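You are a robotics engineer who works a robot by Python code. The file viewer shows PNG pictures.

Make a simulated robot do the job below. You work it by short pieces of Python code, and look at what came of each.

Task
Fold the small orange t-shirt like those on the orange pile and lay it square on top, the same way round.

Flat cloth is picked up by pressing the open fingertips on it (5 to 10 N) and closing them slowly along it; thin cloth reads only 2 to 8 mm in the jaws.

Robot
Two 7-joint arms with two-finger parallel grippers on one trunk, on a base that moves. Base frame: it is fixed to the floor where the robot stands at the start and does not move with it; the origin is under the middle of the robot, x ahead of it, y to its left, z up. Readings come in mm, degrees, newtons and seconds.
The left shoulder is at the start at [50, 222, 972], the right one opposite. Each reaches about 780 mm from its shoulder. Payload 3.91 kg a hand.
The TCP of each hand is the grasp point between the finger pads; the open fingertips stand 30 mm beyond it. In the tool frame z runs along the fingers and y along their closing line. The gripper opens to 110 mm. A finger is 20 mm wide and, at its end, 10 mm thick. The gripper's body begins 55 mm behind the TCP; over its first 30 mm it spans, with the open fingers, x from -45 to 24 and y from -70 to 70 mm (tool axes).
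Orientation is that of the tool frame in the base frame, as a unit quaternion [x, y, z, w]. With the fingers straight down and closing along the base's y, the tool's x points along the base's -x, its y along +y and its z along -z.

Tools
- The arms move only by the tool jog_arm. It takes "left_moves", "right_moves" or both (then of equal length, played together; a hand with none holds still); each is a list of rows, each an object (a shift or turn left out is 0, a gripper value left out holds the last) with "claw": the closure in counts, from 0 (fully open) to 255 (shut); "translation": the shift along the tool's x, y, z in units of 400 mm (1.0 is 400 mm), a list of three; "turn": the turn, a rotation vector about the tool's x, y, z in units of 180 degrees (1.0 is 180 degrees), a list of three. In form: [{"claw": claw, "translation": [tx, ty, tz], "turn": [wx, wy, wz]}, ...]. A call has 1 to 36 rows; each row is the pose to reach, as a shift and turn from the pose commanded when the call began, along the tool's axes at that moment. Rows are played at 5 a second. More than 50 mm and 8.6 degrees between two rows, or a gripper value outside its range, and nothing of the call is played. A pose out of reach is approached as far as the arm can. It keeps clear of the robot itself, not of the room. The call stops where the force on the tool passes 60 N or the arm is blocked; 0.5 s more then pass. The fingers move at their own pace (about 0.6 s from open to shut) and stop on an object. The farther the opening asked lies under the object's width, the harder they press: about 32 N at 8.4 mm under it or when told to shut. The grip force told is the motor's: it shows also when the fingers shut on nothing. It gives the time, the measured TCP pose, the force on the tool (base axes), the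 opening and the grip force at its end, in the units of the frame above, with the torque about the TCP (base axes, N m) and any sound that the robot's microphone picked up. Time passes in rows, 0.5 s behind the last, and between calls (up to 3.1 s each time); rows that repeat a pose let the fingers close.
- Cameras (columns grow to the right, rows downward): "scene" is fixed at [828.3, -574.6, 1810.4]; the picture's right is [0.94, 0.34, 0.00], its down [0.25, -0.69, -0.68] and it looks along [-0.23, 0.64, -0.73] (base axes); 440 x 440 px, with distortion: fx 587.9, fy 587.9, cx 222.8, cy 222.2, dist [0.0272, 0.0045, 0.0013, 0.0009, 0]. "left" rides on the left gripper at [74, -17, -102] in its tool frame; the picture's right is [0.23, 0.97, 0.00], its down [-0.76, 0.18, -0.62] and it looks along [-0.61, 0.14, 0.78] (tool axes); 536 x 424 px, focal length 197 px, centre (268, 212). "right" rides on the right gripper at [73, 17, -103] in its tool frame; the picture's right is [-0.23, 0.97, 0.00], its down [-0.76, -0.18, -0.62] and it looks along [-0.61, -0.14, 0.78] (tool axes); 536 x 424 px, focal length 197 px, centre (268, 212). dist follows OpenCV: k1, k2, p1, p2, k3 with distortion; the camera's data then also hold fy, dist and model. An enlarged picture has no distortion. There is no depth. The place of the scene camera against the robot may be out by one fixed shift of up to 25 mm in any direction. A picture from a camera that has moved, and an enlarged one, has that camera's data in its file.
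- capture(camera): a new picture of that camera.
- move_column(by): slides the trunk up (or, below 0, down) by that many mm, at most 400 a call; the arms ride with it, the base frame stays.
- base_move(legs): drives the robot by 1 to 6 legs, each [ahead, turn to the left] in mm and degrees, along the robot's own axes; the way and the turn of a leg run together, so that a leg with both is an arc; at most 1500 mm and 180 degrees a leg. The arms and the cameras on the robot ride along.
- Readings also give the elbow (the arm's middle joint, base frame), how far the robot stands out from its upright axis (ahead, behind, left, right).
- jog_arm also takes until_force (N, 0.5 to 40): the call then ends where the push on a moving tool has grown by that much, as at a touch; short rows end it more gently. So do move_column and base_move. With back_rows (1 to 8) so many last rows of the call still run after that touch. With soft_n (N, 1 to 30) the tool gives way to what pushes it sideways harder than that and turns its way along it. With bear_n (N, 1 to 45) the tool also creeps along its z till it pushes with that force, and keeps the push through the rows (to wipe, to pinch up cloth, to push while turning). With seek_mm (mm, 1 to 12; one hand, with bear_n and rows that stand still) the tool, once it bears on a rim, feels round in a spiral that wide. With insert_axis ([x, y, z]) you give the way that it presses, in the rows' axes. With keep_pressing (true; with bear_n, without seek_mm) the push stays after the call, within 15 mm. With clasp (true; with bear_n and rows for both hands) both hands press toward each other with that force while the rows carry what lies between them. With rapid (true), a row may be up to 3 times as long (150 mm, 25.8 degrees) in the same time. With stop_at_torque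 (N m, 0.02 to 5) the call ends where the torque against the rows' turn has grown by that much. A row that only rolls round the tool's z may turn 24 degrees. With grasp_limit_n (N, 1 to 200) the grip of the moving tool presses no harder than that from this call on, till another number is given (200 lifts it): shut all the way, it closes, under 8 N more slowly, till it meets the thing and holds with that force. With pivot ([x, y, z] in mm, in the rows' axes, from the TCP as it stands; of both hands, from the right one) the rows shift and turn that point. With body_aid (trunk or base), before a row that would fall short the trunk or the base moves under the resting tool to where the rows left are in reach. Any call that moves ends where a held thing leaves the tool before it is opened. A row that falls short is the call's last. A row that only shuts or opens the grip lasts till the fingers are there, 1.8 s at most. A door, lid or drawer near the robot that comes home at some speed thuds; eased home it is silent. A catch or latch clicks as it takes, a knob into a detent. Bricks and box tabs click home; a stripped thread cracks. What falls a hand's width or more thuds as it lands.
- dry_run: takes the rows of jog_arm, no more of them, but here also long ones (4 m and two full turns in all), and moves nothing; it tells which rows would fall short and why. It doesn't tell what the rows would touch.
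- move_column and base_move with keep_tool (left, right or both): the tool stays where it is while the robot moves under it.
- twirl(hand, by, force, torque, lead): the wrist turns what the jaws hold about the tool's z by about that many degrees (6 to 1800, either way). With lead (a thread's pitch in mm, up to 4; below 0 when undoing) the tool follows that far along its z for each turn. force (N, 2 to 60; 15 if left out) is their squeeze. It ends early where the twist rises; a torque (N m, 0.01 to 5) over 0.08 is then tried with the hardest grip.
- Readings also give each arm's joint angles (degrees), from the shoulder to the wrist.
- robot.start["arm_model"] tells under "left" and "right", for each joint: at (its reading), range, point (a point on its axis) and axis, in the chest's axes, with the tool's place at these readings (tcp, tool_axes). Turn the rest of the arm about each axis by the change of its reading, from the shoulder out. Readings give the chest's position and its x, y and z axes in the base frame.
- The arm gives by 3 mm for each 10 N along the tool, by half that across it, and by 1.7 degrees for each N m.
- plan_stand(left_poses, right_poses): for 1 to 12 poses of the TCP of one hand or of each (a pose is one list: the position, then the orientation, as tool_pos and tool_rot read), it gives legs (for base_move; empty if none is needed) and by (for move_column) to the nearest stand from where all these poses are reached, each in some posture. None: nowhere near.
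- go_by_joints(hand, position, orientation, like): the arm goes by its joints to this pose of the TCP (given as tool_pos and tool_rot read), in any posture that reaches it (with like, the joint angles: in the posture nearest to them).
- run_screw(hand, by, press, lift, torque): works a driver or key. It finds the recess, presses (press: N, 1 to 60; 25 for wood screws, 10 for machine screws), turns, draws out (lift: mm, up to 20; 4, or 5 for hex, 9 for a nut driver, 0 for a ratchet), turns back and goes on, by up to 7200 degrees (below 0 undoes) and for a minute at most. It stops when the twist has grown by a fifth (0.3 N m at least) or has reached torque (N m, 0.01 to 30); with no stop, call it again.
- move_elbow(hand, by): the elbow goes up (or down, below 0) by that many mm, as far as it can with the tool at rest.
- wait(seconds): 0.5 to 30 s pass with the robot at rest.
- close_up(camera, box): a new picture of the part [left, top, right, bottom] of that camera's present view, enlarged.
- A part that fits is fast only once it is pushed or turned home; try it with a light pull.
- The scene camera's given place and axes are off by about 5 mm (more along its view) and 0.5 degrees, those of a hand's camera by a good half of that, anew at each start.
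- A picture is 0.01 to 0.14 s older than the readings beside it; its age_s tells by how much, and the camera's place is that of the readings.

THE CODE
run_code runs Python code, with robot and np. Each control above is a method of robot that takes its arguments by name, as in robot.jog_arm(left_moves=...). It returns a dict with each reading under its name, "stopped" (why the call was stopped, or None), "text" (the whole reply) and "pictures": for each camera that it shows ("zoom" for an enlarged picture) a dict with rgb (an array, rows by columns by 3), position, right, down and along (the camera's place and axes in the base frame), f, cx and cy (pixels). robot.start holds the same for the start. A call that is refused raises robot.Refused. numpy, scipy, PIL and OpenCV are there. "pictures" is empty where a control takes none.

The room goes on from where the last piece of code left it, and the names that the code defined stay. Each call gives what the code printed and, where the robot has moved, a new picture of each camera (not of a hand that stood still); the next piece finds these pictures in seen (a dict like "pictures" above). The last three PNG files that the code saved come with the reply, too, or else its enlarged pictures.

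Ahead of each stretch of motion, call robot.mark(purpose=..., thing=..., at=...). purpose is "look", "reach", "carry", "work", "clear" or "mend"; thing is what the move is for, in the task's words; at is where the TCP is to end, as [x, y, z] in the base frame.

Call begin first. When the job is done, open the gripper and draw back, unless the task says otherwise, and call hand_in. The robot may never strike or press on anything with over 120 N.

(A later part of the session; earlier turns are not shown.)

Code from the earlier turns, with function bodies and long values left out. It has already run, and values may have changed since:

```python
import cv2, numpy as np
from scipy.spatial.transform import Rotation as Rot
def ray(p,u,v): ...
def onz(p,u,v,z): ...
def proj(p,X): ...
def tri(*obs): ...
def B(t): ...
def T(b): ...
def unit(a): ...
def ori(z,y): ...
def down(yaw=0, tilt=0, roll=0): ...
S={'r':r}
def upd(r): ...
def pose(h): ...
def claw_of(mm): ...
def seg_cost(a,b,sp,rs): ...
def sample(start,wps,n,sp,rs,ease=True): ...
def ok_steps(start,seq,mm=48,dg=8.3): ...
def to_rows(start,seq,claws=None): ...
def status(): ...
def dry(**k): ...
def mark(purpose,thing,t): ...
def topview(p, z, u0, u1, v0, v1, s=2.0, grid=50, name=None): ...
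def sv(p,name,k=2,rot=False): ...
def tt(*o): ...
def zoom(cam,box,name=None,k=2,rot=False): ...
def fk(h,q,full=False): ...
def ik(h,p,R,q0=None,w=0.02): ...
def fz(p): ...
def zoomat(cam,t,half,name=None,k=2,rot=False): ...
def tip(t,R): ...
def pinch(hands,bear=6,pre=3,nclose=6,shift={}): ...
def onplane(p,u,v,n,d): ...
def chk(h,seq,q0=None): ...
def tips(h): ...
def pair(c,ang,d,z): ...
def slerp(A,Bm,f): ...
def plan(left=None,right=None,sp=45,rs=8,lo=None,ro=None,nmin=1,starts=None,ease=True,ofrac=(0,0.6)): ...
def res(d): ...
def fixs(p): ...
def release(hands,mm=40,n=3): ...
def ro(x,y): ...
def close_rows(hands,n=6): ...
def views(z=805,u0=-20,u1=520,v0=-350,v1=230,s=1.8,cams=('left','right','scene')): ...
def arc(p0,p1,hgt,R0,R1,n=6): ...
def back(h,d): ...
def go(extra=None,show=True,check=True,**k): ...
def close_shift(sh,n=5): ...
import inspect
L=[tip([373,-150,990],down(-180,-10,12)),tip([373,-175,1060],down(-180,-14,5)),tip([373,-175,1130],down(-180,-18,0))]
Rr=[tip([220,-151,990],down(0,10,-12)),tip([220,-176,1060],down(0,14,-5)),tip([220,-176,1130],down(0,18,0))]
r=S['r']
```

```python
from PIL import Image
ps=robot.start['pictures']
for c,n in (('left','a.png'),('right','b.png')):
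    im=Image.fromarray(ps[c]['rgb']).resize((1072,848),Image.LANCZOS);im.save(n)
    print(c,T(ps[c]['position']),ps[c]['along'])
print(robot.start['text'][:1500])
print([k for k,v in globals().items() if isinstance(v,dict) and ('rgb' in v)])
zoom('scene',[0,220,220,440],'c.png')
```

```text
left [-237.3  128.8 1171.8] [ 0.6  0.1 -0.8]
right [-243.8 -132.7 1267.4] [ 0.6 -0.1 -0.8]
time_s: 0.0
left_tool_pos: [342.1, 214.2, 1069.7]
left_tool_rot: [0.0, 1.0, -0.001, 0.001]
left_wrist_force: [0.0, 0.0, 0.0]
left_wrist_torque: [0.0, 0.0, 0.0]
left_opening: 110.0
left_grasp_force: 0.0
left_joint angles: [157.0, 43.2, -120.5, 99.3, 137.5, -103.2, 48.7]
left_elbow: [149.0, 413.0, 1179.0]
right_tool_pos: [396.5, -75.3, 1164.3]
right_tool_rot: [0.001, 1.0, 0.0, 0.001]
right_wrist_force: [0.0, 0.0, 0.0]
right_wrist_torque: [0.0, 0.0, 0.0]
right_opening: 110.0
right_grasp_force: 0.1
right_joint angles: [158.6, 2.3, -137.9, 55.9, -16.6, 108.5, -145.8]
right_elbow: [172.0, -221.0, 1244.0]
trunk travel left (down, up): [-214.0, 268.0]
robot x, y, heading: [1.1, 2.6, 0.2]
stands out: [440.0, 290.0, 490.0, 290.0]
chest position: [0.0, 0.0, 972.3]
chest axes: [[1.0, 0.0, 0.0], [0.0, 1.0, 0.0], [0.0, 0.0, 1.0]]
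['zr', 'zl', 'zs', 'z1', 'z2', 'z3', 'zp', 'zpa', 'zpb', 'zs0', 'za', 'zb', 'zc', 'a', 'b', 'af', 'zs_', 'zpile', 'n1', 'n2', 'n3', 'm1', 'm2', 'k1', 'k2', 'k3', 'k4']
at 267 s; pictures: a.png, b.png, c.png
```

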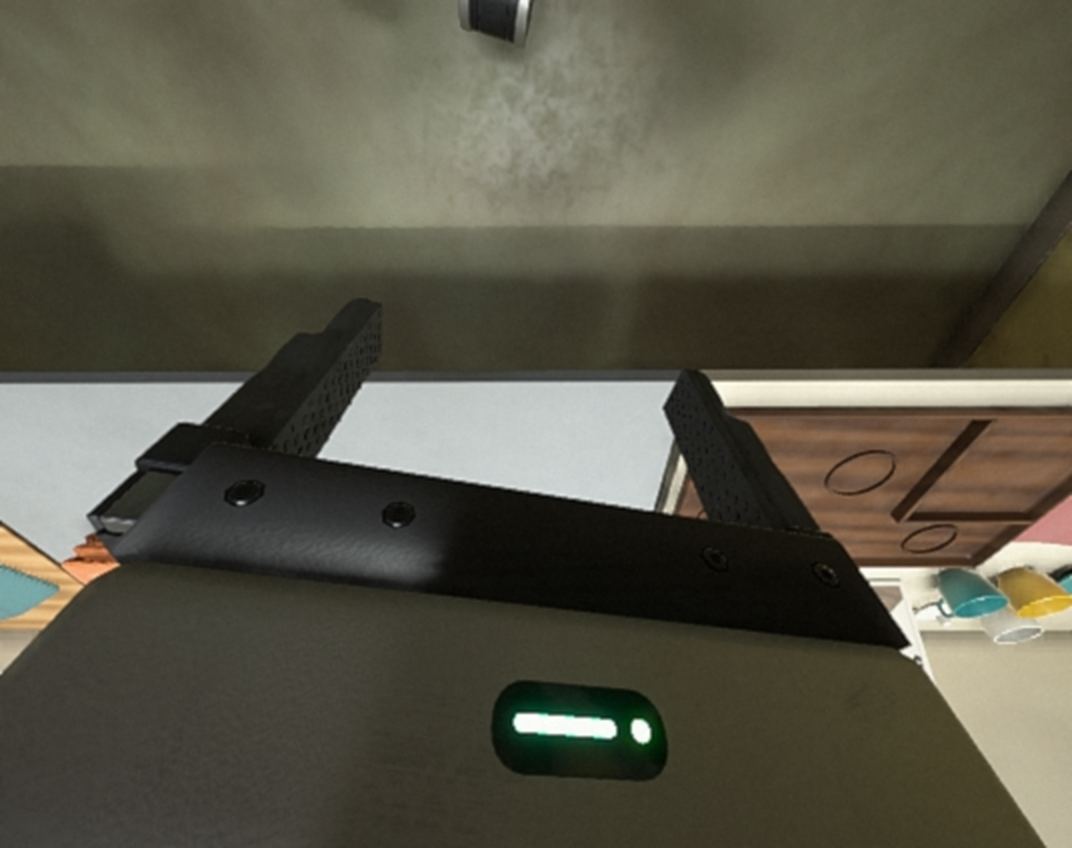

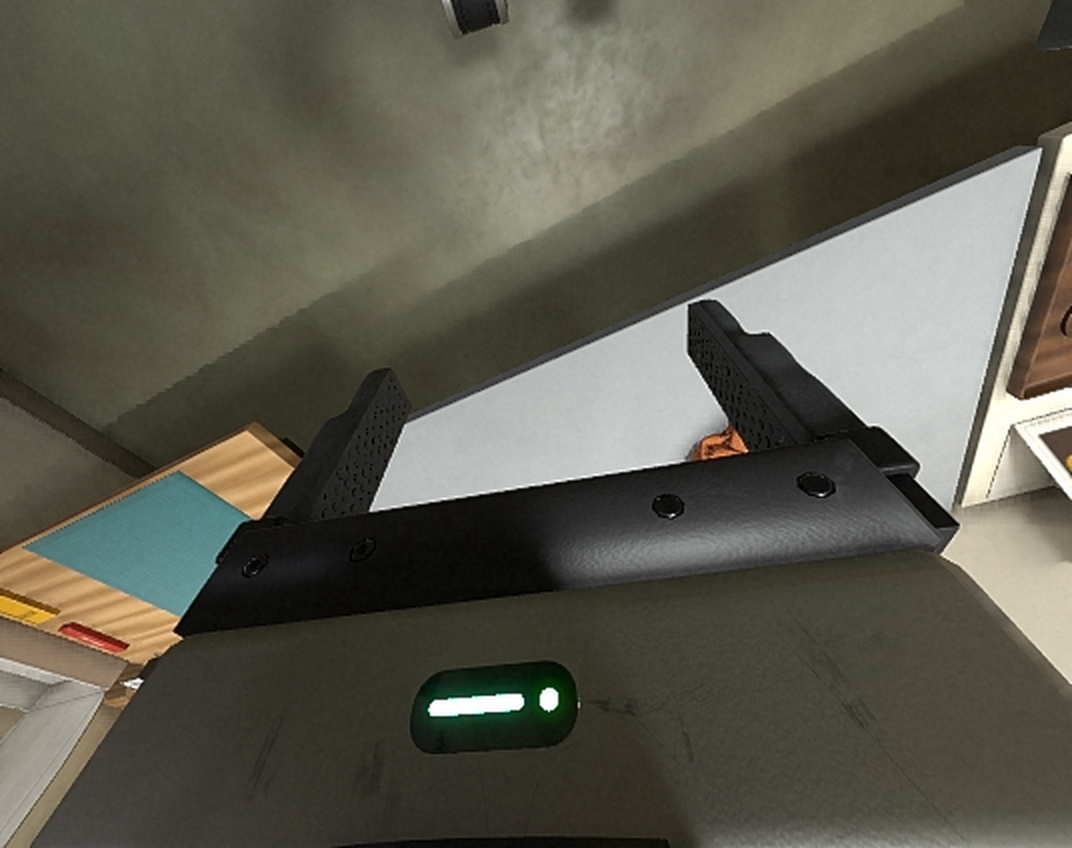

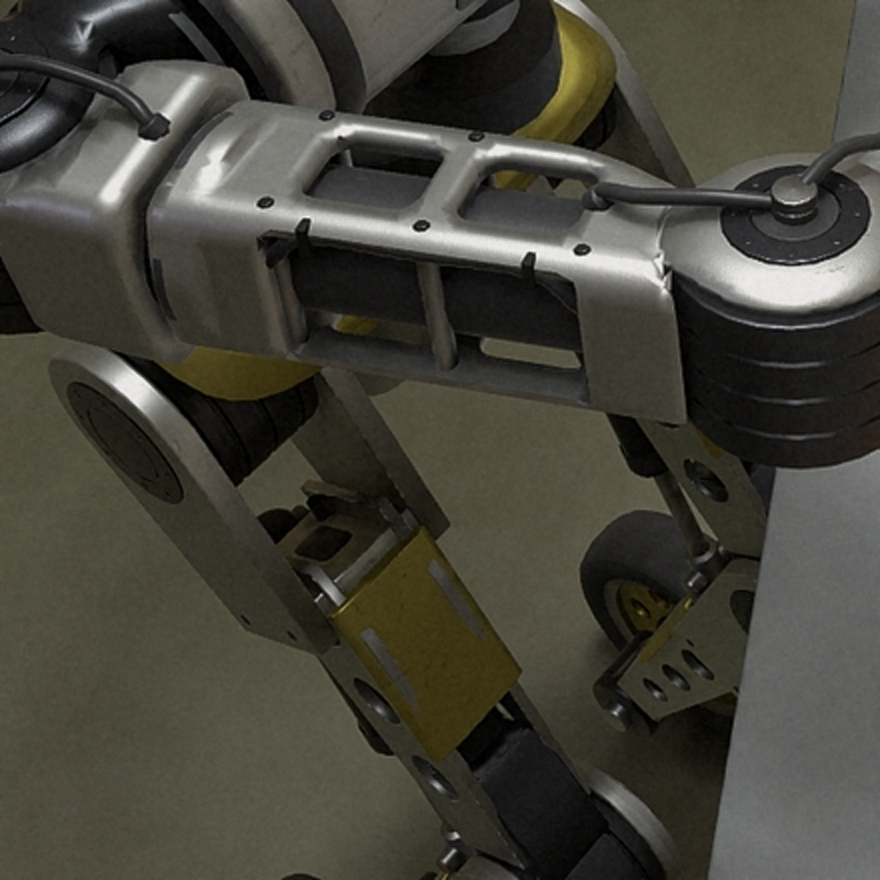

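```python
pr=ps['right']
for px in [(255,425),(30,548),(178,474),(0,556),(1035,147)]:
    print(px,T(onz(pr,px[0]/2,px[1]/2,800)))
print('wall',T(onz(pr,0,200,0)),T(onz(pr,60,232,0)))
import dis
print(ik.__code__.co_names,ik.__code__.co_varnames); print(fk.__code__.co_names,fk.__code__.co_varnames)
print(ik('left',*tip([373,-175,1130],down(-180,-18,0))))
print(ik('left',*tip([373,-175,1130],down(-180,-5,0))))
print(ik('right',*tip([220,-175,1130],down(0,18,0))))
print(ik('right',*tip([220,-175,1130],down(0,5,0))))
print([ (j['range']) for j in robot.start['arm_model']['left']['joints']] if 'joints' in robot.start['arm_model']['left'] else robot.start['arm_model']['left'])
```

```text
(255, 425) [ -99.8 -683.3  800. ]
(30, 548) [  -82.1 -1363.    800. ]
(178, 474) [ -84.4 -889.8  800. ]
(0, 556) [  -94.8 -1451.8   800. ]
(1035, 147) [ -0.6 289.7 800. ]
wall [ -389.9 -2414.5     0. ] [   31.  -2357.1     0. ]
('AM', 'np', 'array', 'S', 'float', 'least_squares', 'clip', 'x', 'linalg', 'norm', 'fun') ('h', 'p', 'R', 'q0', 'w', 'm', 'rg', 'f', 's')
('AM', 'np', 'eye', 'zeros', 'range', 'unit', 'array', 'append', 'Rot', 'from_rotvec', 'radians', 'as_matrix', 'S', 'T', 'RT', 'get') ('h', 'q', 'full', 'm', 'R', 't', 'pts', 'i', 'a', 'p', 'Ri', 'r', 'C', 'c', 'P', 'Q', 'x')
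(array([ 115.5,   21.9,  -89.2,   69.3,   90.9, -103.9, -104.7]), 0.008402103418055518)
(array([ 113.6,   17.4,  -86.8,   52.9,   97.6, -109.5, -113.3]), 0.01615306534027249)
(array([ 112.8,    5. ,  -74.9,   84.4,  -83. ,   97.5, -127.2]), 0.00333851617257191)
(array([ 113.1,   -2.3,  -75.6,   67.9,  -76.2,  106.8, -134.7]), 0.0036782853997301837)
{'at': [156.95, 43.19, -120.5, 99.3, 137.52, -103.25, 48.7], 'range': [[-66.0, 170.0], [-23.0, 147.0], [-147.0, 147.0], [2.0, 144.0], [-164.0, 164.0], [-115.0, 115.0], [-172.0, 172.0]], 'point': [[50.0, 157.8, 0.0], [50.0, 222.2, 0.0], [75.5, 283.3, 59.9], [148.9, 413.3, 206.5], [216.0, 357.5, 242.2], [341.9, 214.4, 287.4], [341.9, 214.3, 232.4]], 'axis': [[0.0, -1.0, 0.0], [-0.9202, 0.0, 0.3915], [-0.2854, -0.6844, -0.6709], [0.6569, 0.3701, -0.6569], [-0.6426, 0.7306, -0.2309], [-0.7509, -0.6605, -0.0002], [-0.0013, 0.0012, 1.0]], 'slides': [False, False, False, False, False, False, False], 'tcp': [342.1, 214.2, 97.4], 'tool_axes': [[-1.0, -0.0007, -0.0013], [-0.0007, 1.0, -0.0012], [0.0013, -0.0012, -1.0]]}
at 267 s; pictures: none, as the robot has not moved
```

```python
def lay_pose(vm,z,tilt,roll,cu=lambda v:354+(-350-v)*0.0553,half=76.5,yaw=3.2,tl=None):
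    c=np.array([cu(vm)+1,vm,z]);e=np.array([np.cos(np.radians(yaw)),np.sin(np.radians(yaw)),0])
    return tip(c+half*e,down(-180+yaw,-(tilt if tl is None else tl),-roll)),tip(c-half*e,down(yaw,tilt,roll))
path=[(-305,1120,15,10),(-305,1072,15,12),(-350,1040,15,18),(-420,980,15,25),(-490,915,17,30),(-545,868,20,32)]
for base in [(-175,-430),(-175,-410)]:
  for dz in (0,60):
    sh=np.array([-180.7-base[0],-32.4-base[1],-dz])
    ql=None;qr=None;print(base,dz)
    for w in path:
        l,r_=lay_pose(*w)
        ql,el=ik('left',l[0]+sh,l[1],ql);qr,er=ik('right',r_[0]+sh,r_[1],qr)
        print('  ',w,np.round(ql).astype(int).tolist(),round(el,2),np.round(qr).astype(int).tolist(),round(er,2))
```

```text
(-175, -430) 0
   (-305, 1120, 15, 10) [126, 58, -100, 86, 88, -112, -123] 0.01 [128, -20, -90, 66, -59, 69, -127] 70.51
   (-305, 1072, 15, 12) [121, 60, -103, 92, 86, -108, -119] 0.0 [120, -20, -90, 69, -66, 66, -124] 63.14
   (-350, 1040, 15, 18) [116, 51, -105, 88, 85, -107, -113] 0.0 [111, -20, -90, 65, -69, 67, -130] 17.58
   (-420, 980, 15, 25) [107, 35, -108, 77, 84, -105, -106] 0.0 [101, -9, -94, 72, -71, 60, -138] 0.0
   (-490, 915, 17, 30) [97, 17, -110, 57, 81, -102, -105] 0.01 [91, 3, -96, 78, -73, 53, -149] 0.0
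   (-545, 868, 20, 32) [88, -1, -113, 30, 78, -98, -110] 0.02 [84, 11, -96, 77, -73, 50, -161] 0.0
(-175, -430) 60
   (-305, 1120, 15, 10) [110, 63, -89, 93, 82, -110, -120] 0.0 [118, -20, -90, 71, -69, 67, -122] 67.72
   (-305, 1072, 15, 12) [106, 64, -92, 97, 79, -106, -116] 0.0 [109, -20, -90, 73, -79, 65, -120] 62.17
   (-350, 1040, 15, 18) [102, 54, -95, 92, 77, -106, -110] 0.0 [101, -20, -90, 68, -81, 66, -127] 15.72
   (-420, 980, 15, 25) [94, 36, -99, 78, 74, -105, -104] 0.0 [91, -9, -93, 73, -82, 59, -137] 0.0
   (-490, 915, 17, 30) [86, 17, -102, 54, 70, -101, -104] 0.01 [81, 3, -94, 75, -82, 53, -151] 0.0
   (-545, 868, 20, 32) [77, -10, -105, 10, 67, -92, -117] 0.31 [74, 10, -93, 73, -80, 49, -165] 0.0
(-175, -410) 0
   (-305, 1120, 15, 10) [124, 55, -99, 85, 89, -112, -121] 0.01 [127, -20, -90, 64, -59, 71, -129] 56.9
   (-305, 1072, 15, 12) [120, 57, -101, 90, 87, -108, -117] 0.0 [119, -20, -90, 68, -66, 68, -126] 48.96
   (-350, 1040, 15, 18) [114, 47, -104, 86, 85, -107, -111] 0.0 [111, -20, -90, 63, -69, 69, -132] 4.29
   (-420, 980, 15, 25) [105, 31, -107, 73, 84, -106, -106] 0.0 [100, -6, -93, 74, -71, 61, -139] 0.0
   (-490, 915, 17, 30) [96, 12, -109, 51, 81, -103, -107] 0.01 [90, 6, -95, 78, -72, 54, -152] 0.0
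   (-545, 868, 20, 32) [84, -12, -113, 8, 77, -97, -120] 2.56 [83, 13, -95, 77, -72, 51, -164] 0.0
(-175, -410) 60
   (-305, 1120, 15, 10) [110, 60, -90, 92, 83, -110, -117] 0.0 [118, -20, -90, 69, -69, 69, -124] 53.33
   (-305, 1072, 15, 12) [106, 61, -93, 96, 80, -105, -114] 0.0 [109, -20, -90, 72, -78, 67, -122] 47.38
   (-350, 1040, 15, 18) [102, 50, -96, 90, 78, -106, -108] 0.0 [101, -20, -90, 66, -80, 67, -129] 1.87
   (-420, 980, 15, 25) [94, 32, -99, 74, 75, -105, -104] 0.0 [91, -6, -93, 75, -81, 60, -138] 0.0
   (-490, 915, 17, 30) [86, 12, -103, 48, 71, -101, -106] 0.01 [80, 6, -93, 76, -81, 53, -153] 0.0
   (-545, 868, 20, 32) [77, -12, -105, 8, 67, -92, -118] 11.87 [73, 12, -92, 72, -79, 50, -168] 0.0
at 267 s; pictures: none, as the robot has not moved
```

```python
def hyp(w,base,th,dz=0):
    r=S['r'];b0=T([*r['robot x, y, heading'][:2],0]);th0=r['robot x, y, heading'][2]-13.5
    Rz=Rot.from_euler('z',th0-th,degrees=True).as_matrix()
    return (b0+Rz@(w[0]-np.array([base[0],base[1],0]))-np.array([0,0,dz]),Rz@w[1])
import time
t0=time.time()
for th in (0,-10,-20,-30,-40):
  for vb in (-330,-370,-410,-450,-490):
    out=[]
    for w in [(-305,1075,25,20),(-545,868,25,25)]:
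        l,r_=lay_pose(*w)
        ql,el=ik('left',*hyp(l,(-175,vb),th));qr,er=ik('right',*hyp(r_,(-175,vb),th))
        out.append((round(el),round(er),int(ql[1]),int(ql[3]),int(qr[1]),int(qr[3])))
    print(th,vb,out)
print(time.time()-t0)
```

```text
0 -330 [(0, 0, -10, 39, 26, 106), (153, 0, -19, 46, 71, 113)]
0 -370 [(0, 0, -1, 50, 18, 101), (123, 0, -19, 43, 65, 115)]
0 -410 [(0, 0, 6, 58, 11, 95), (95, 0, -19, 40, 59, 116)]
0 -450 [(0, 0, 13, 64, 3, 88), (67, 0, -19, 37, 52, 116)]
0 -490 [(0, 0, 19, 68, -3, 80), (41, 0, -19, 32, 45, 114)]
-10 -330 [(0, 0, 8, 59, 13, 97), (105, 0, -19, 34, 54, 104)]
-10 -370 [(0, 0, 16, 67, 6, 92), (77, 0, -19, 31, 49, 105)]
-10 -410 [(0, 0, 23, 73, 0, 85), (49, 0, -19, 27, 44, 106)]
-10 -450 [(0, 0, 29, 78, -8, 78), (23, 0, -19, 22, 38, 106)]
-10 -490 [(0, 0, 36, 81, -16, 69), (0, 0, -18, 20, 31, 105)]
-20 -330 [(0, 0, 25, 74, 1, 87), (62, 0, -19, 19, 38, 93)]
-20 -370 [(0, 0, 32, 81, -5, 82), (35, 0, -19, 15, 34, 95)]
-20 -410 [(0, 0, 39, 86, -12, 75), (10, 0, -19, 11, 29, 96)]
-20 -450 [(0, 0, 46, 90, -19, 68), (0, 0, -6, 34, 24, 96)]
-20 -490 [(0, 27, 52, 93, -19, 69), (0, 0, 4, 51, 18, 94)]
-30 -330 [(0, 0, 41, 87, -10, 77), (27, 0, -17, 7, 22, 81)]
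-30 -370 [(0, 0, 48, 92, -17, 71), (1, 0, -14, 8, 19, 83)]
-30 -410 [(0, 11, 55, 97, -19, 69), (0, 0, 4, 43, 15, 85)]
-30 -450 [(0, 41, 62, 100, -19, 73), (0, 0, 14, 58, 10, 85)]
-30 -490 [(0, 72, 68, 102, -19, 76), (0, 0, 22, 69, 4, 83)]
-40 -330 [(0, 2, 55, 97, -19, 67), (0, 11, 0, 26, 7, 71)]
-40 -370 [(0, 28, 62, 102, -19, 72), (0, 0, 14, 49, 4, 71)]
-40 -410 [(0, 56, 69, 105, -19, 76), (0, 0, 23, 63, 0, 72)]
-40 -450 [(0, 85, 74, 108, -19, 79), (0, 0, 32, 73, -3, 73)]
-40 -490 [(12, 115, 79, 107, -19, 82), (0, 0, 39, 82, -8, 72)]
3.4021923542022705
at 267 s; pictures: none, as the robot has not moved
```

```python
for tl,r0,r1 in [(12,35,25),(16,35,25),(20,35,30)]:
 print('tilt',tl)
 for th,vb in [(-20,-440),(-20,-460),(-25,-410),(-25,-430),(-25,-450),(-30,-390),(-30,-410),(-30,-430),(-35,-370),(-35,-390)]:
    out=[]
    for w in [(-308,1070,tl,r0),(-545,868,tl,r1)]:
        l,r_=lay_pose(*w)
        ql,el=ik('left',*hyp(l,(-175,vb),th));qr,er=ik('right',*hyp(r_,(-175,vb),th))
        out.append((round(el),round(er),int(ql[1]),int(ql[3]),int(ql[5]),int(qr[1]),int(qr[3])))
    print('  ',th,vb,out)
```

```text
tilt 12
   -20 -440 [(0, 0, 28, 69, -111, -15, 64), (16, 0, -16, 7, -93, 19, 84)]
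   -20 -460 [(0, 0, 31, 71, -111, -18, 60), (5, 0, -15, 8, -93, 16, 84)]
   -25 -410 [(0, 0, 30, 71, -111, -16, 62), (16, 0, -14, 7, -94, 15, 78)]
   -25 -430 [(0, 0, 34, 74, -111, -19, 59), (5, 0, -12, 8, -94, 12, 78)]
   -25 -450 [(0, 6, 37, 77, -111, -19, 58), (0, 0, -2, 25, -96, 10, 78)]
   -30 -390 [(0, 0, 34, 75, -111, -19, 58), (11, 0, -10, 7, -95, 9, 71)]
   -30 -410 [(0, 4, 38, 78, -111, -19, 57), (0, 0, -6, 14, -96, 7, 71)]
   -30 -430 [(0, 17, 41, 81, -111, -19, 60), (0, 0, 4, 33, -97, 5, 71)]
   -35 -370 [(0, 5, 38, 78, -111, -19, 56), (6, 0, -7, 8, -96, 3, 62)]
   -35 -390 [(0, 16, 41, 81, -111, -19, 59), (0, 0, 2, 25, -97, 1, 63)]
tilt 16
   -20 -440 [(0, 0, 30, 73, -111, -13, 68), (8, 0, -17, 7, -91, 21, 88)]
   -20 -460 [(0, 0, 33, 76, -111, -17, 65), (0, 0, -10, 20, -93, 18, 88)]
   -25 -410 [(0, 0, 32, 75, -111, -14, 67), (8, 0, -15, 7, -92, 17, 82)]
   -25 -430 [(0, 0, 36, 78, -111, -18, 64), (0, 0, -7, 20, -94, 15, 82)]
   -25 -450 [(0, 0, 39, 81, -111, -19, 60), (0, 0, 0, 35, -95, 12, 82)]
   -30 -390 [(0, 0, 36, 79, -111, -18, 64), (4, 0, -11, 8, -93, 12, 75)]
   -30 -410 [(0, 0, 39, 82, -111, -19, 61), (0, 0, 0, 28, -95, 10, 76)]
   -30 -430 [(0, 9, 43, 84, -111, -19, 62), (0, 0, 6, 40, -96, 7, 76)]
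   -35 -370 [(0, 0, 39, 82, -111, -19, 60), (0, 0, -4, 16, -95, 6, 67)]
   -35 -390 [(0, 8, 43, 85, -111, -19, 61), (0, 0, 5, 34, -97, 4, 68)]
tilt 20
   -20 -440 [(0, 0, 31, 77, -111, -11, 73), (13, 0, -19, 7, -93, 24, 90)]
   -20 -460 [(0, 0, 35, 79, -111, -15, 69), (2, 0, -17, 8, -93, 22, 90)]
   -25 -410 [(0, 0, 34, 79, -111, -13, 72), (15, 0, -16, 7, -94, 20, 84)]
   -25 -430 [(0, 0, 37, 82, -111, -16, 69), (3, 0, -15, 8, -94, 18, 84)]
   -25 -450 [(0, 0, 41, 84, -111, -19, 65), (0, 0, -4, 29, -96, 16, 84)]
   -30 -390 [(0, 0, 37, 82, -111, -16, 68), (10, 0, -13, 7, -95, 15, 77)]
   -30 -410 [(0, 0, 41, 85, -111, -19, 66), (0, 0, -7, 18, -97, 13, 78)]
   -30 -430 [(0, 2, 44, 88, -111, -19, 63), (0, 0, 1, 35, -98, 11, 78)]
   -35 -370 [(0, 0, 41, 85, -111, -19, 65), (6, 0, -9, 8, -96, 8, 69)]
   -35 -390 [(0, 0, 44, 88, -111, -19, 62), (0, 0, 0, 26, -98, 7, 70)]
at 267 s; pictures: none, as the robot has not moved
```

```python
STAND=((-175,-440),-24)
l,r_=lay_pose(-415,1115,16,8)
lh,rh=hyp(l,*STAND),hyp(r_,*STAND)
print(lh[0]+30*lh[1][:,2],rh[0]+30*rh[1][:,2])
L=[tip([374,-125,970],down(-180,-8,10)),tip([385,-120,1040],down(-181,-12,2)),lh]
Rr=[tip([221,-126,970],down(0,8,-10)),tip([232,-118,1040],down(-1,12,-2)),rh]
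dry(left=L,right=Rr,sp=22)
print(ik('left',*lh),ik('right',*rh))
def sim(legs):
    r=S['r'];p=T([*r['robot x, y, heading'][:2],0])[:2].astype(float);th=np.radians(r['robot x, y, heading'][2]-13.5)
    for d,a in legs:
        for i in range(50):
            th+=np.radians(a)/100;p=p+d/50*np.array([np.cos(th),np.sin(th)]);th+=np.radians(a)/100
        print(np.round(p),round(np.degrees(th),1))
sim([[-130,0],[0,-60],[290,0],[230,66]])
sim([[-150,-30],[0,-30],[300,0],[220,66]])
```

```text
[ 428.8  -69.2 1115. ] [ 276.1  -61.2 1115. ]
13 rows; every row is in reach
(array([ 115. ,   33.9,  -92.1,   70.7,   87.3, -107.8, -119. ]), 0.007958960398422215) (array([ 112.1,  -16.4,  -75.1,   59. ,  -83.4,   91.5, -128.8]), 0.00530654009439962)
[-293.   33.] -30.2
[-293.   33.] -90.2
[-294. -257.] -90.2
[-176. -440.] -24.2
[-285.   73.] -60.2
[-285.   73.] -90.2
[-286. -227.] -90.2
[-174. -402.] -24.2
at 267 s; pictures: scene
```

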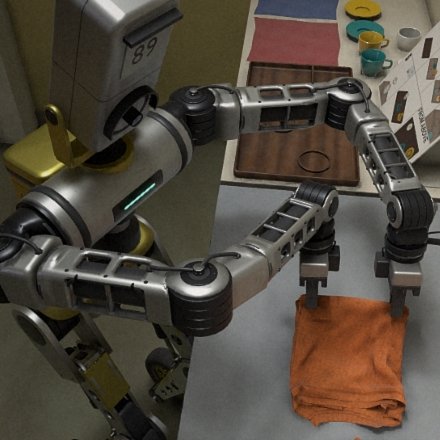

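```python
mark('carry','small orange t-shirt (folded)',(lh[0]+rh[0])/2)
r=go(left=L,right=Rr,sp=20)
zoom('scene',[220,150,440,440],'a.png')
```

```text
t 270.0 stopped None base [-180.7  -32.4] -16.7 chest z 1123.0
left [ 420.9  -72.5 1143.3] z [0.28, 0.13, -0.95] y [-0.02, -0.99, -0.14] open 7.3 grip 18.7 F [0.2, 2.8, 0.3] 
   q [116.1, 34.0, -94.3, 70.9, 88.6, -106.7, -119.1] elbow [ 248.2  151.2 1235. ]
right [ 267.6  -65.1 1143.4] z [0.28, 0.12, -0.95] y [0.01, 0.99, 0.13] open 7.2 grip 18.2 F [1.2, 0.8, -1.8] 
   q [112.0, -16.5, -75.0, 58.9, -83.6, 91.7, -128.8] elbow [  26.7 -287.2 1233. ]
at 270 s; pictures: scene, right, left, a.png
```

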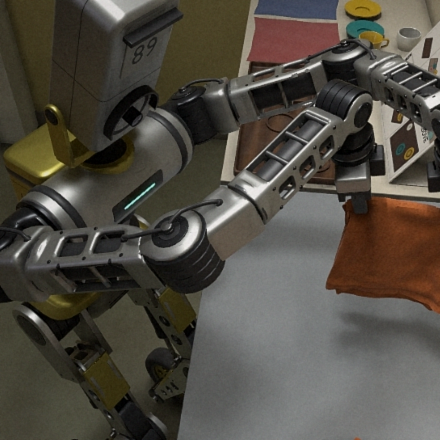

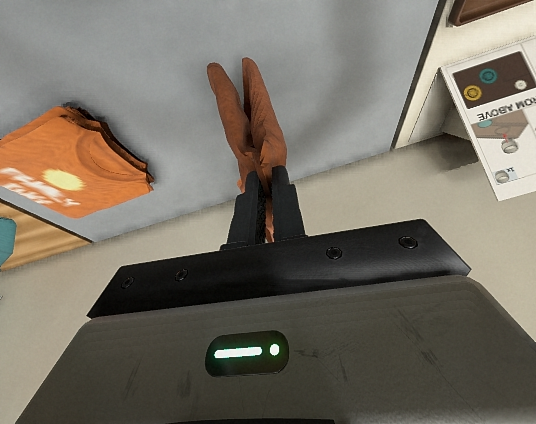

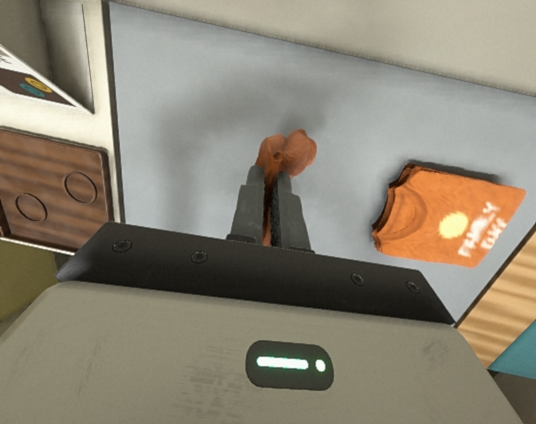

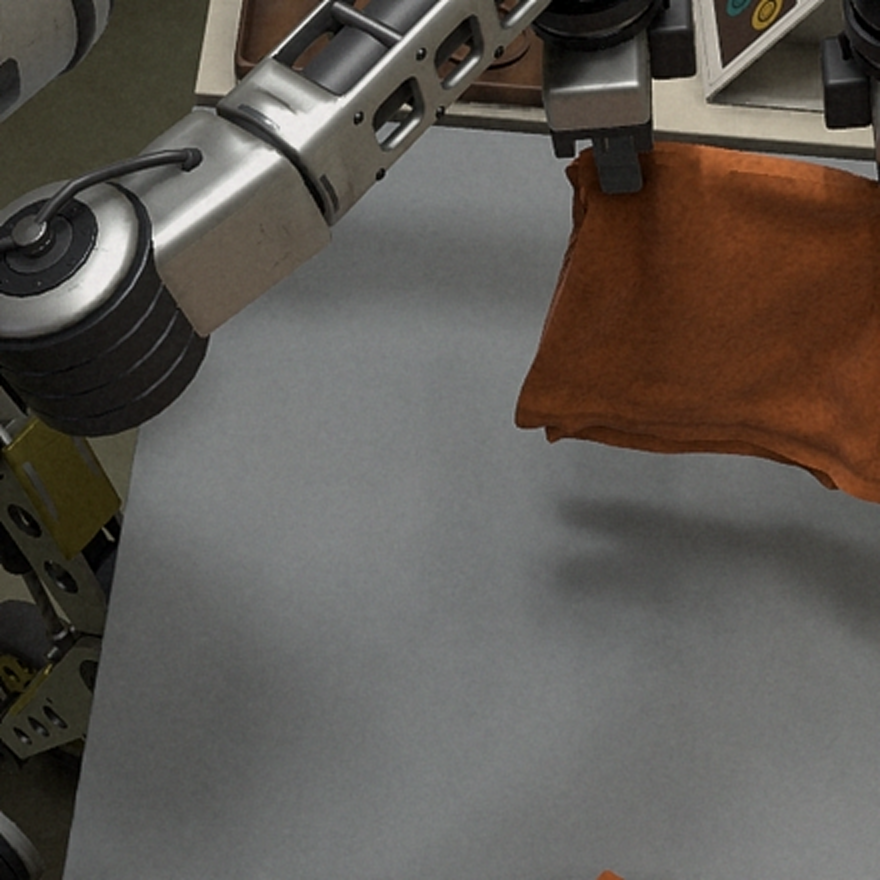

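```python
zr_=zoom('right',[170,40,340,210],'a.png');zl_=zoom('left',[200,90,370,230],'b.png');zs_=fixs(zoom('scene',[310,180,440,330],'c.png'))
print(zr_['rgb'].shape,zl_['rgb'].shape,zs_['rgb'].shape)
```

```text
(424, 536, 3) (424, 536, 3) (440, 440, 3)
at 271 s; pictures: a.png, b.png, c.png
```

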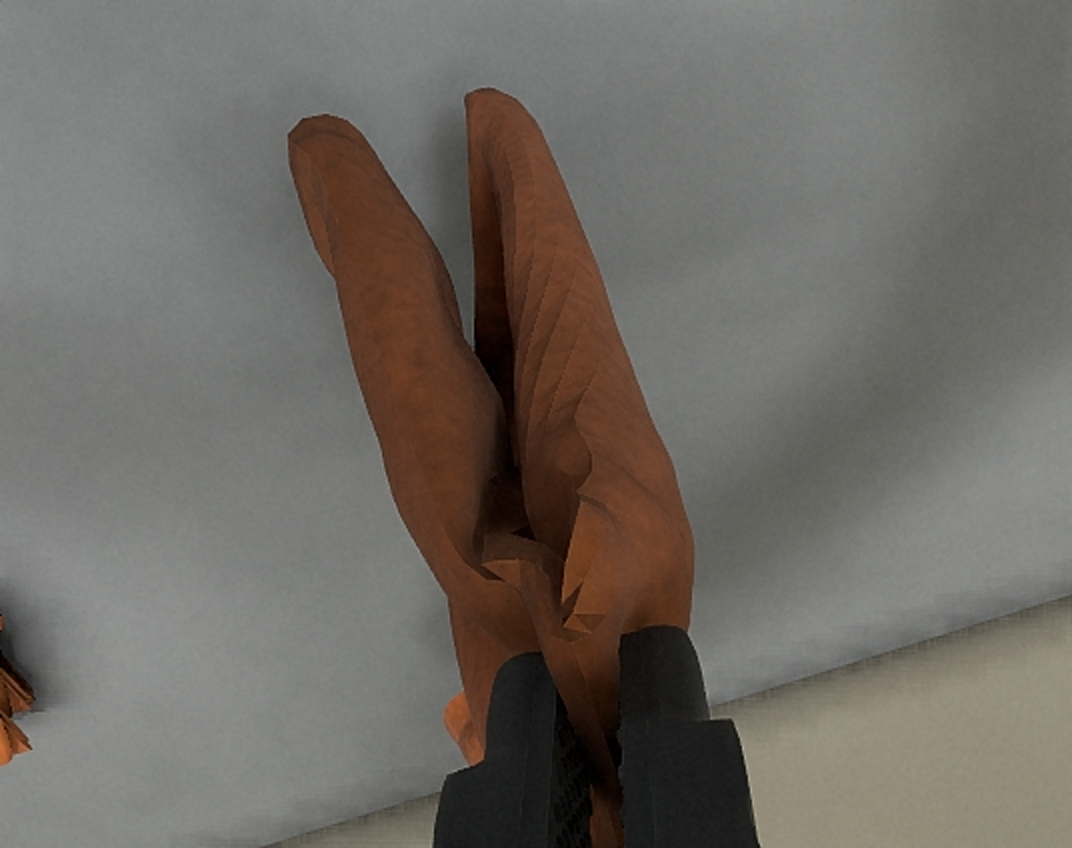

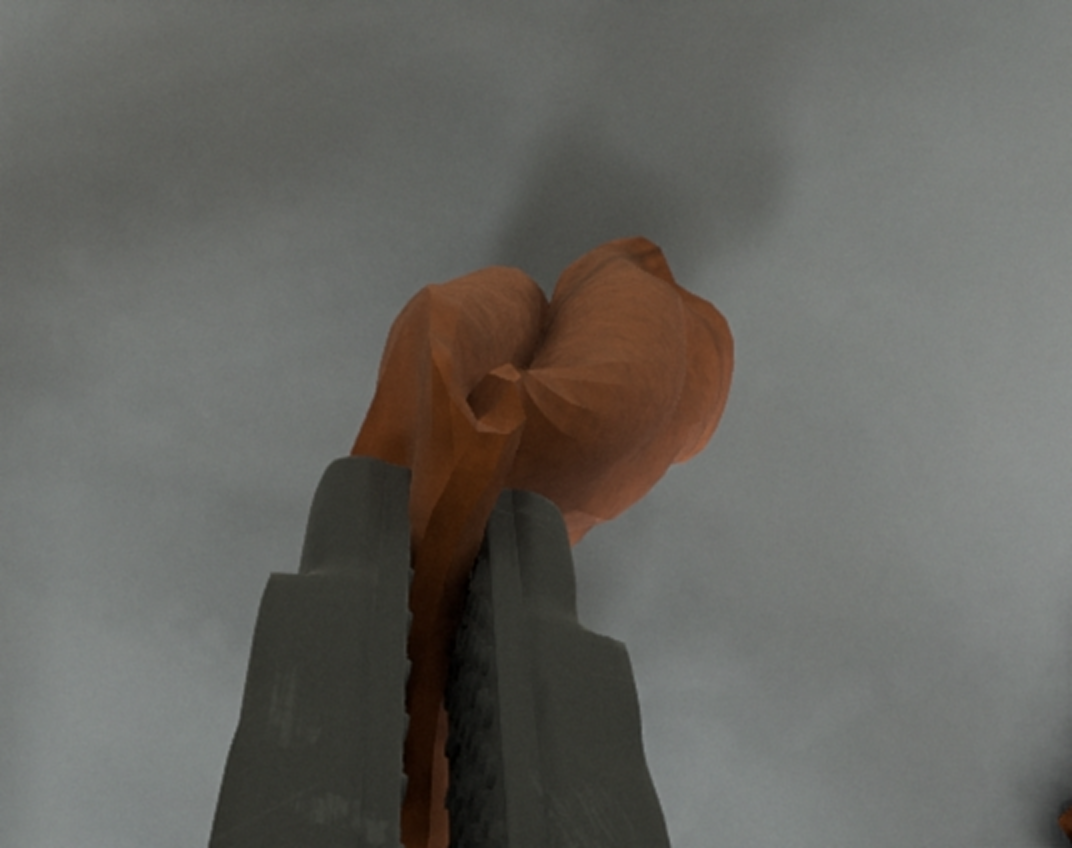

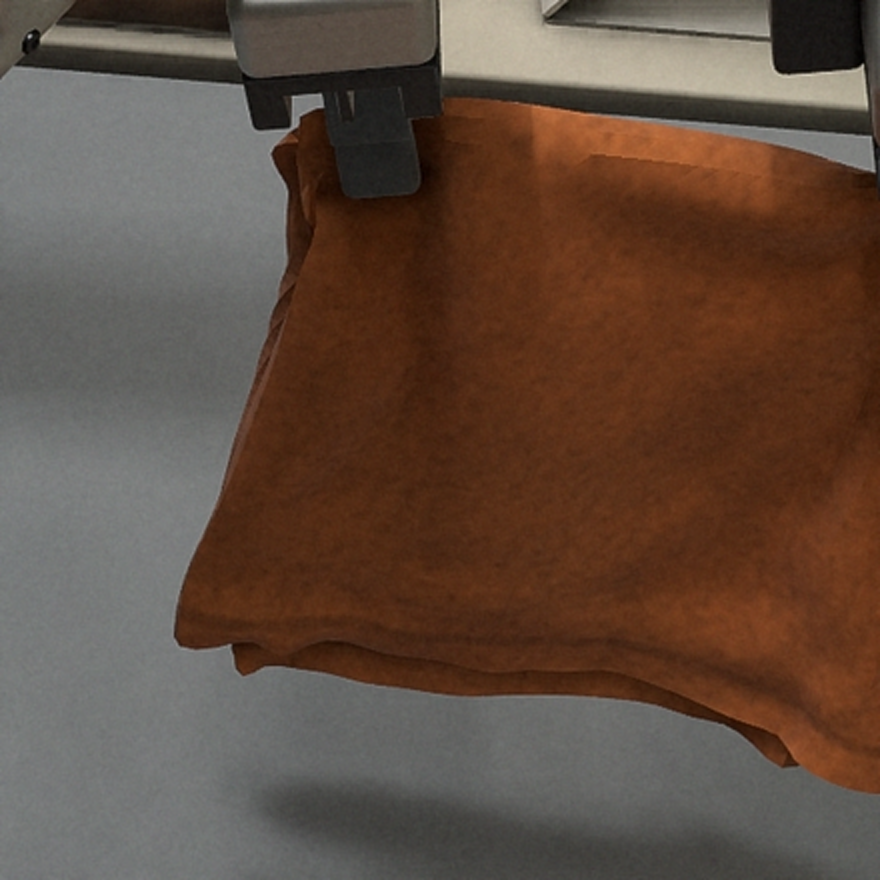

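```python
print(tt((zs_,178/2,642/2),(zr_,300/2,125/2)))
for z in (890,910,930):
    print(z,'shoulder',T(onz(zr_,480/2,95/2,z)),'hem',T(onz(zr_,305/2,120/2,z)),'far hem',T(onz(zl_,640/2,240/2,z)),T(onz(zl_,730/2,350/2,z)),'far sh',T(onz(zl_,500/2,270/2,z)))
print(tips('left'),tips('right'))
```

```text
(array([243.4, -94. , 928. ]), [0.1, 0.1])
890 shoulder [260.6 -49.1 890. ] hem [252.3 -96.9 890. ] far hem [ 480.5 -103.5  890. ] [ 456.9 -137.   890. ] far sh [464.6 -66.  890. ]
910 shoulder [255.  -49.6 910. ] hem [247.3 -94.6 910. ] far hem [ 479.5 -101.8  910. ] [ 457.2 -133.6  910. ] far sh [464.4 -66.4 910. ]
930 shoulder [249.5 -50.1 930. ] hem [242.3 -92.2 930. ] far hem [ 478.5 -100.2  930. ] [ 457.5 -130.1  930. ] far sh [464.3 -66.7 930. ]
[ 429.4  -68.7 1114.8] [ 276.   -61.4 1114.8]
at 271 s; pictures: none, as the robot has not moved
```

```python
l,r_=lay_pose(-415,1115,16,8)
mark('carry','small orange t-shirt (folded)',(l[0]+r_[0])/2)
r=upd(robot.base_move(legs=[[-130,0],[0,-60],[290,0],[228,66]]))
print(r['text'][:300]);status();print(tips('left'),tips('right'))
```

```text
time_s: 279.8
left_tool_pos: [1031.9, -190.1, 1142.8]
left_tool_rot: [0.978, 0.14, 0.129, -0.089]
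left_wrist_force: [0.3, 2.3, 0.6]
left_wrist_torque: [-0.35, 0.13, -0.02]
left_opening: 7.1
left_grasp_force: 17.6
left_joint angles: [115.9, 33.9, -94.0, 70.9, 88.4, -106.8, -119.0]
left_elbow: [799.0,
t 279.8 stopped None base [-192.9 -432.5] -11.7 chest z 1123.0
left [ 415.  -425.7 1142.8] z [0.27, 0.15, -0.95] y [0.07, -0.99, -0.14] open 7.1 grip 17.6 F [0.3, 2.3, 0.6] 
   q [115.9, 33.9, -94.0, 70.9, 88.4, -106.8, -119.0] elbow [ 225.5 -217.6 1235. ]
right [ 261.6 -431.  1142.8] z [0.27, 0.15, -0.95] y [-0.07, 0.99, 0.13] open 7.0 grip 17.7 F [-0.5, 1.0, -0.6] 
   q [111.9, -16.4, -75.0, 59.2, -83.5, 91.6, -128.9] elbow [  41.  -673.2 1232. ]
[ 423.1 -421.2 1114.3] [ 269.6 -426.6 1114.2]
at 280 s; pictures: scene, right, left
```

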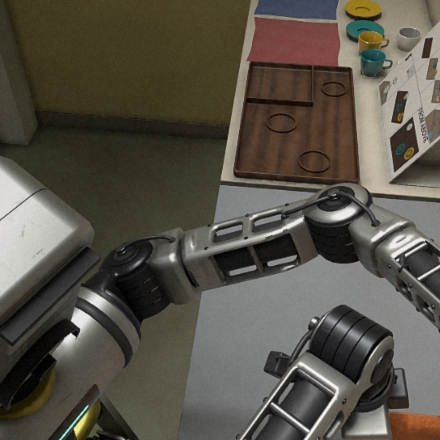

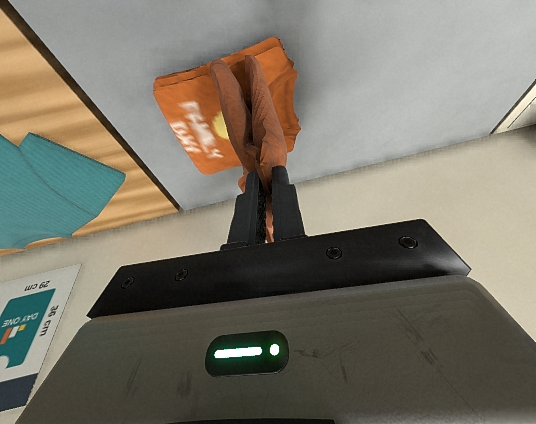

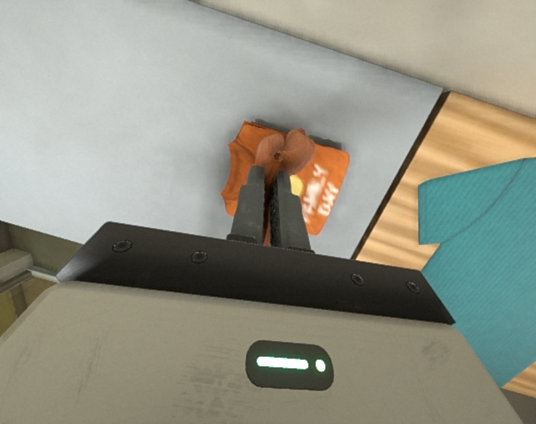

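```python
o=views(z=850,u0=200,u1=520,v0=-620,v1=-270,s=2.6,cams=('left','right'))
pile_l,pile_r=o['left'],o['right']
```

```text
at 281 s; pictures: a.png, b.png
```

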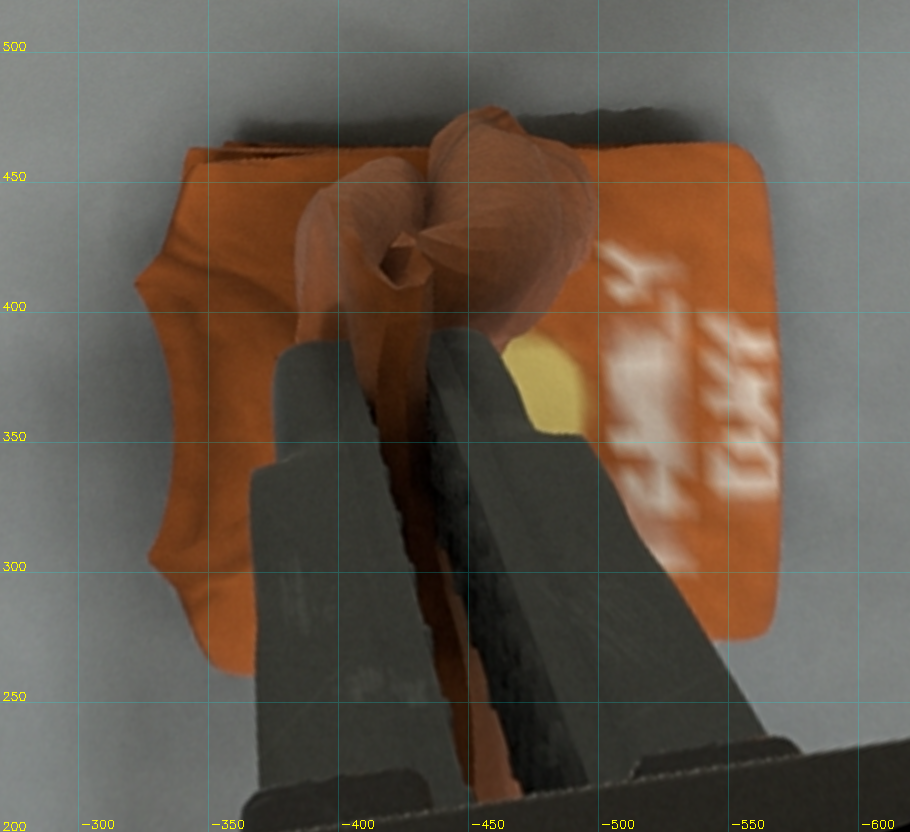

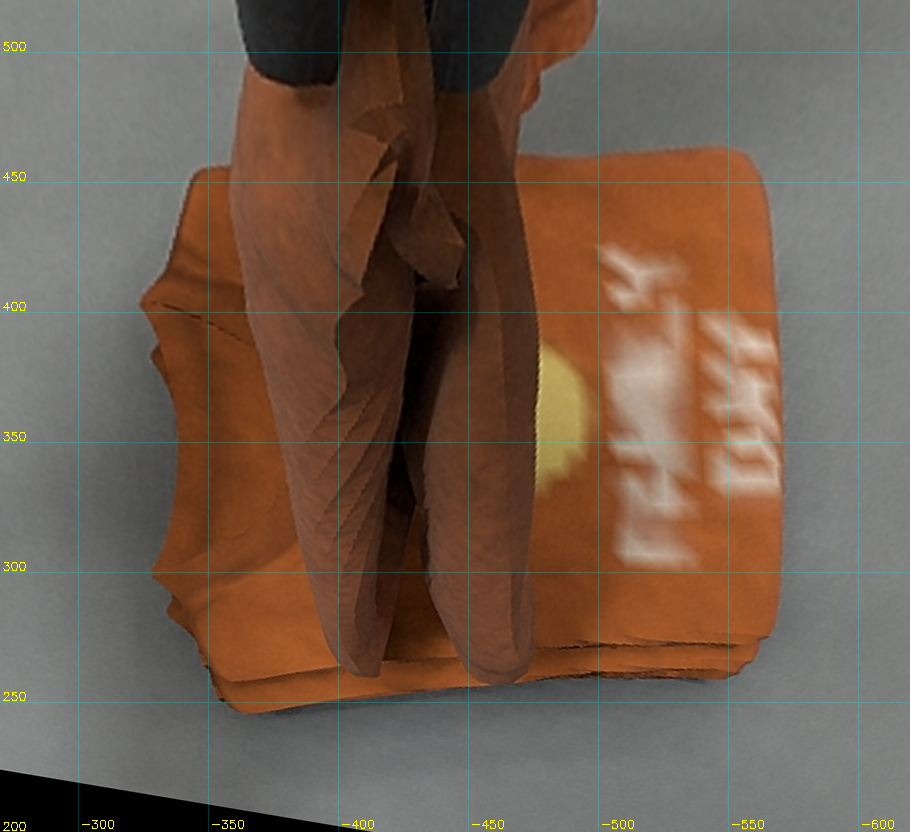

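```python
cu2=lambda v:357+(-350-v)*0.058
def LP(*w,**k): return lay_pose(*w,cu=cu2,yaw=3.0,**k)
def two(path):
    P=[LP(*w) for w in path];return dict(left=[p[0] for p in P],right=[p[1] for p in P])
for s in [[(-350,1110,16,28),(-300,1090,16,42)],[(-350,1110,16,28),(-290,1090,18,48),(-285,1035,18,48)]]:
    dry(**two(s),sp=20)
dry(**two([(-350,1110,16,28),(-300,1090,16,42),(-300,1035,16,42),(-345,1020,16,40),(-420,970,16,36),(-490,915,16,32)]),sp=30)
dry(**two([(-350,1110,16,28),(-300,1090,16,42),(-300,1035,16,42),(-345,1020,16,40),(-420,970,16,36),(-490,915,16,32),(-547,868,18,25)]),sp=30)
```

```text
7 rows; every row is in reach
12 rows; every row is in reach
15 rows; every row is in reach
20 rows; every row is in reach
at 281 s; pictures: scene
```

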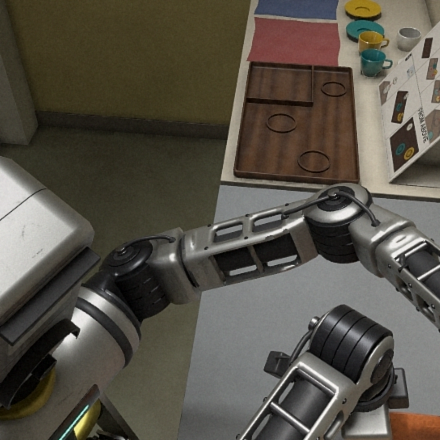

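```python
k=two([(-350,1110,16,27),(-292,1088,16,44)])
mark('carry','small orange t-shirt (folded)',(k['left'][-1][0]+k['right'][-1][0])/2)
r=go(**k,sp=14,rs=4)
print(tips('left'),tips('right'))
zr_=zoom('right',[60,20,330,230],'a.png');zl_=zoom('left',[200,40,470,250],'b.png')
```

```text
t 283.9 stopped None base [-192.8 -432.6] -11.7 chest z 1122.4
left [ 426.6 -308.5 1108.6] z [0.17, 0.7, -0.69] y [0.23, -0.71, -0.67] open 7.0 grip 16.9 F [1.2, -0.3, 1.5] 
   q [123.7, 32.1, -126.1, 72.5, 85.3, -114.1, -122.2] elbow [ 214.1 -218.  1257. ]
right [ 273.8 -317.7 1108.9] z [0.16, 0.71, -0.69] y [-0.23, 0.71, 0.67] open 7.0 grip 17.5 F [-0.9, -0.7, 1.1] 
   q [93.4, -21.7, -67.3, 56.6, -80.2, 67.1, -137.7] elbow [  60.7 -655.3 1146. ]
[ 431.6 -287.4 1087.9] [ 278.7 -296.5 1088.2]
at 285 s; pictures: scene, right, left, a.png, b.png
```

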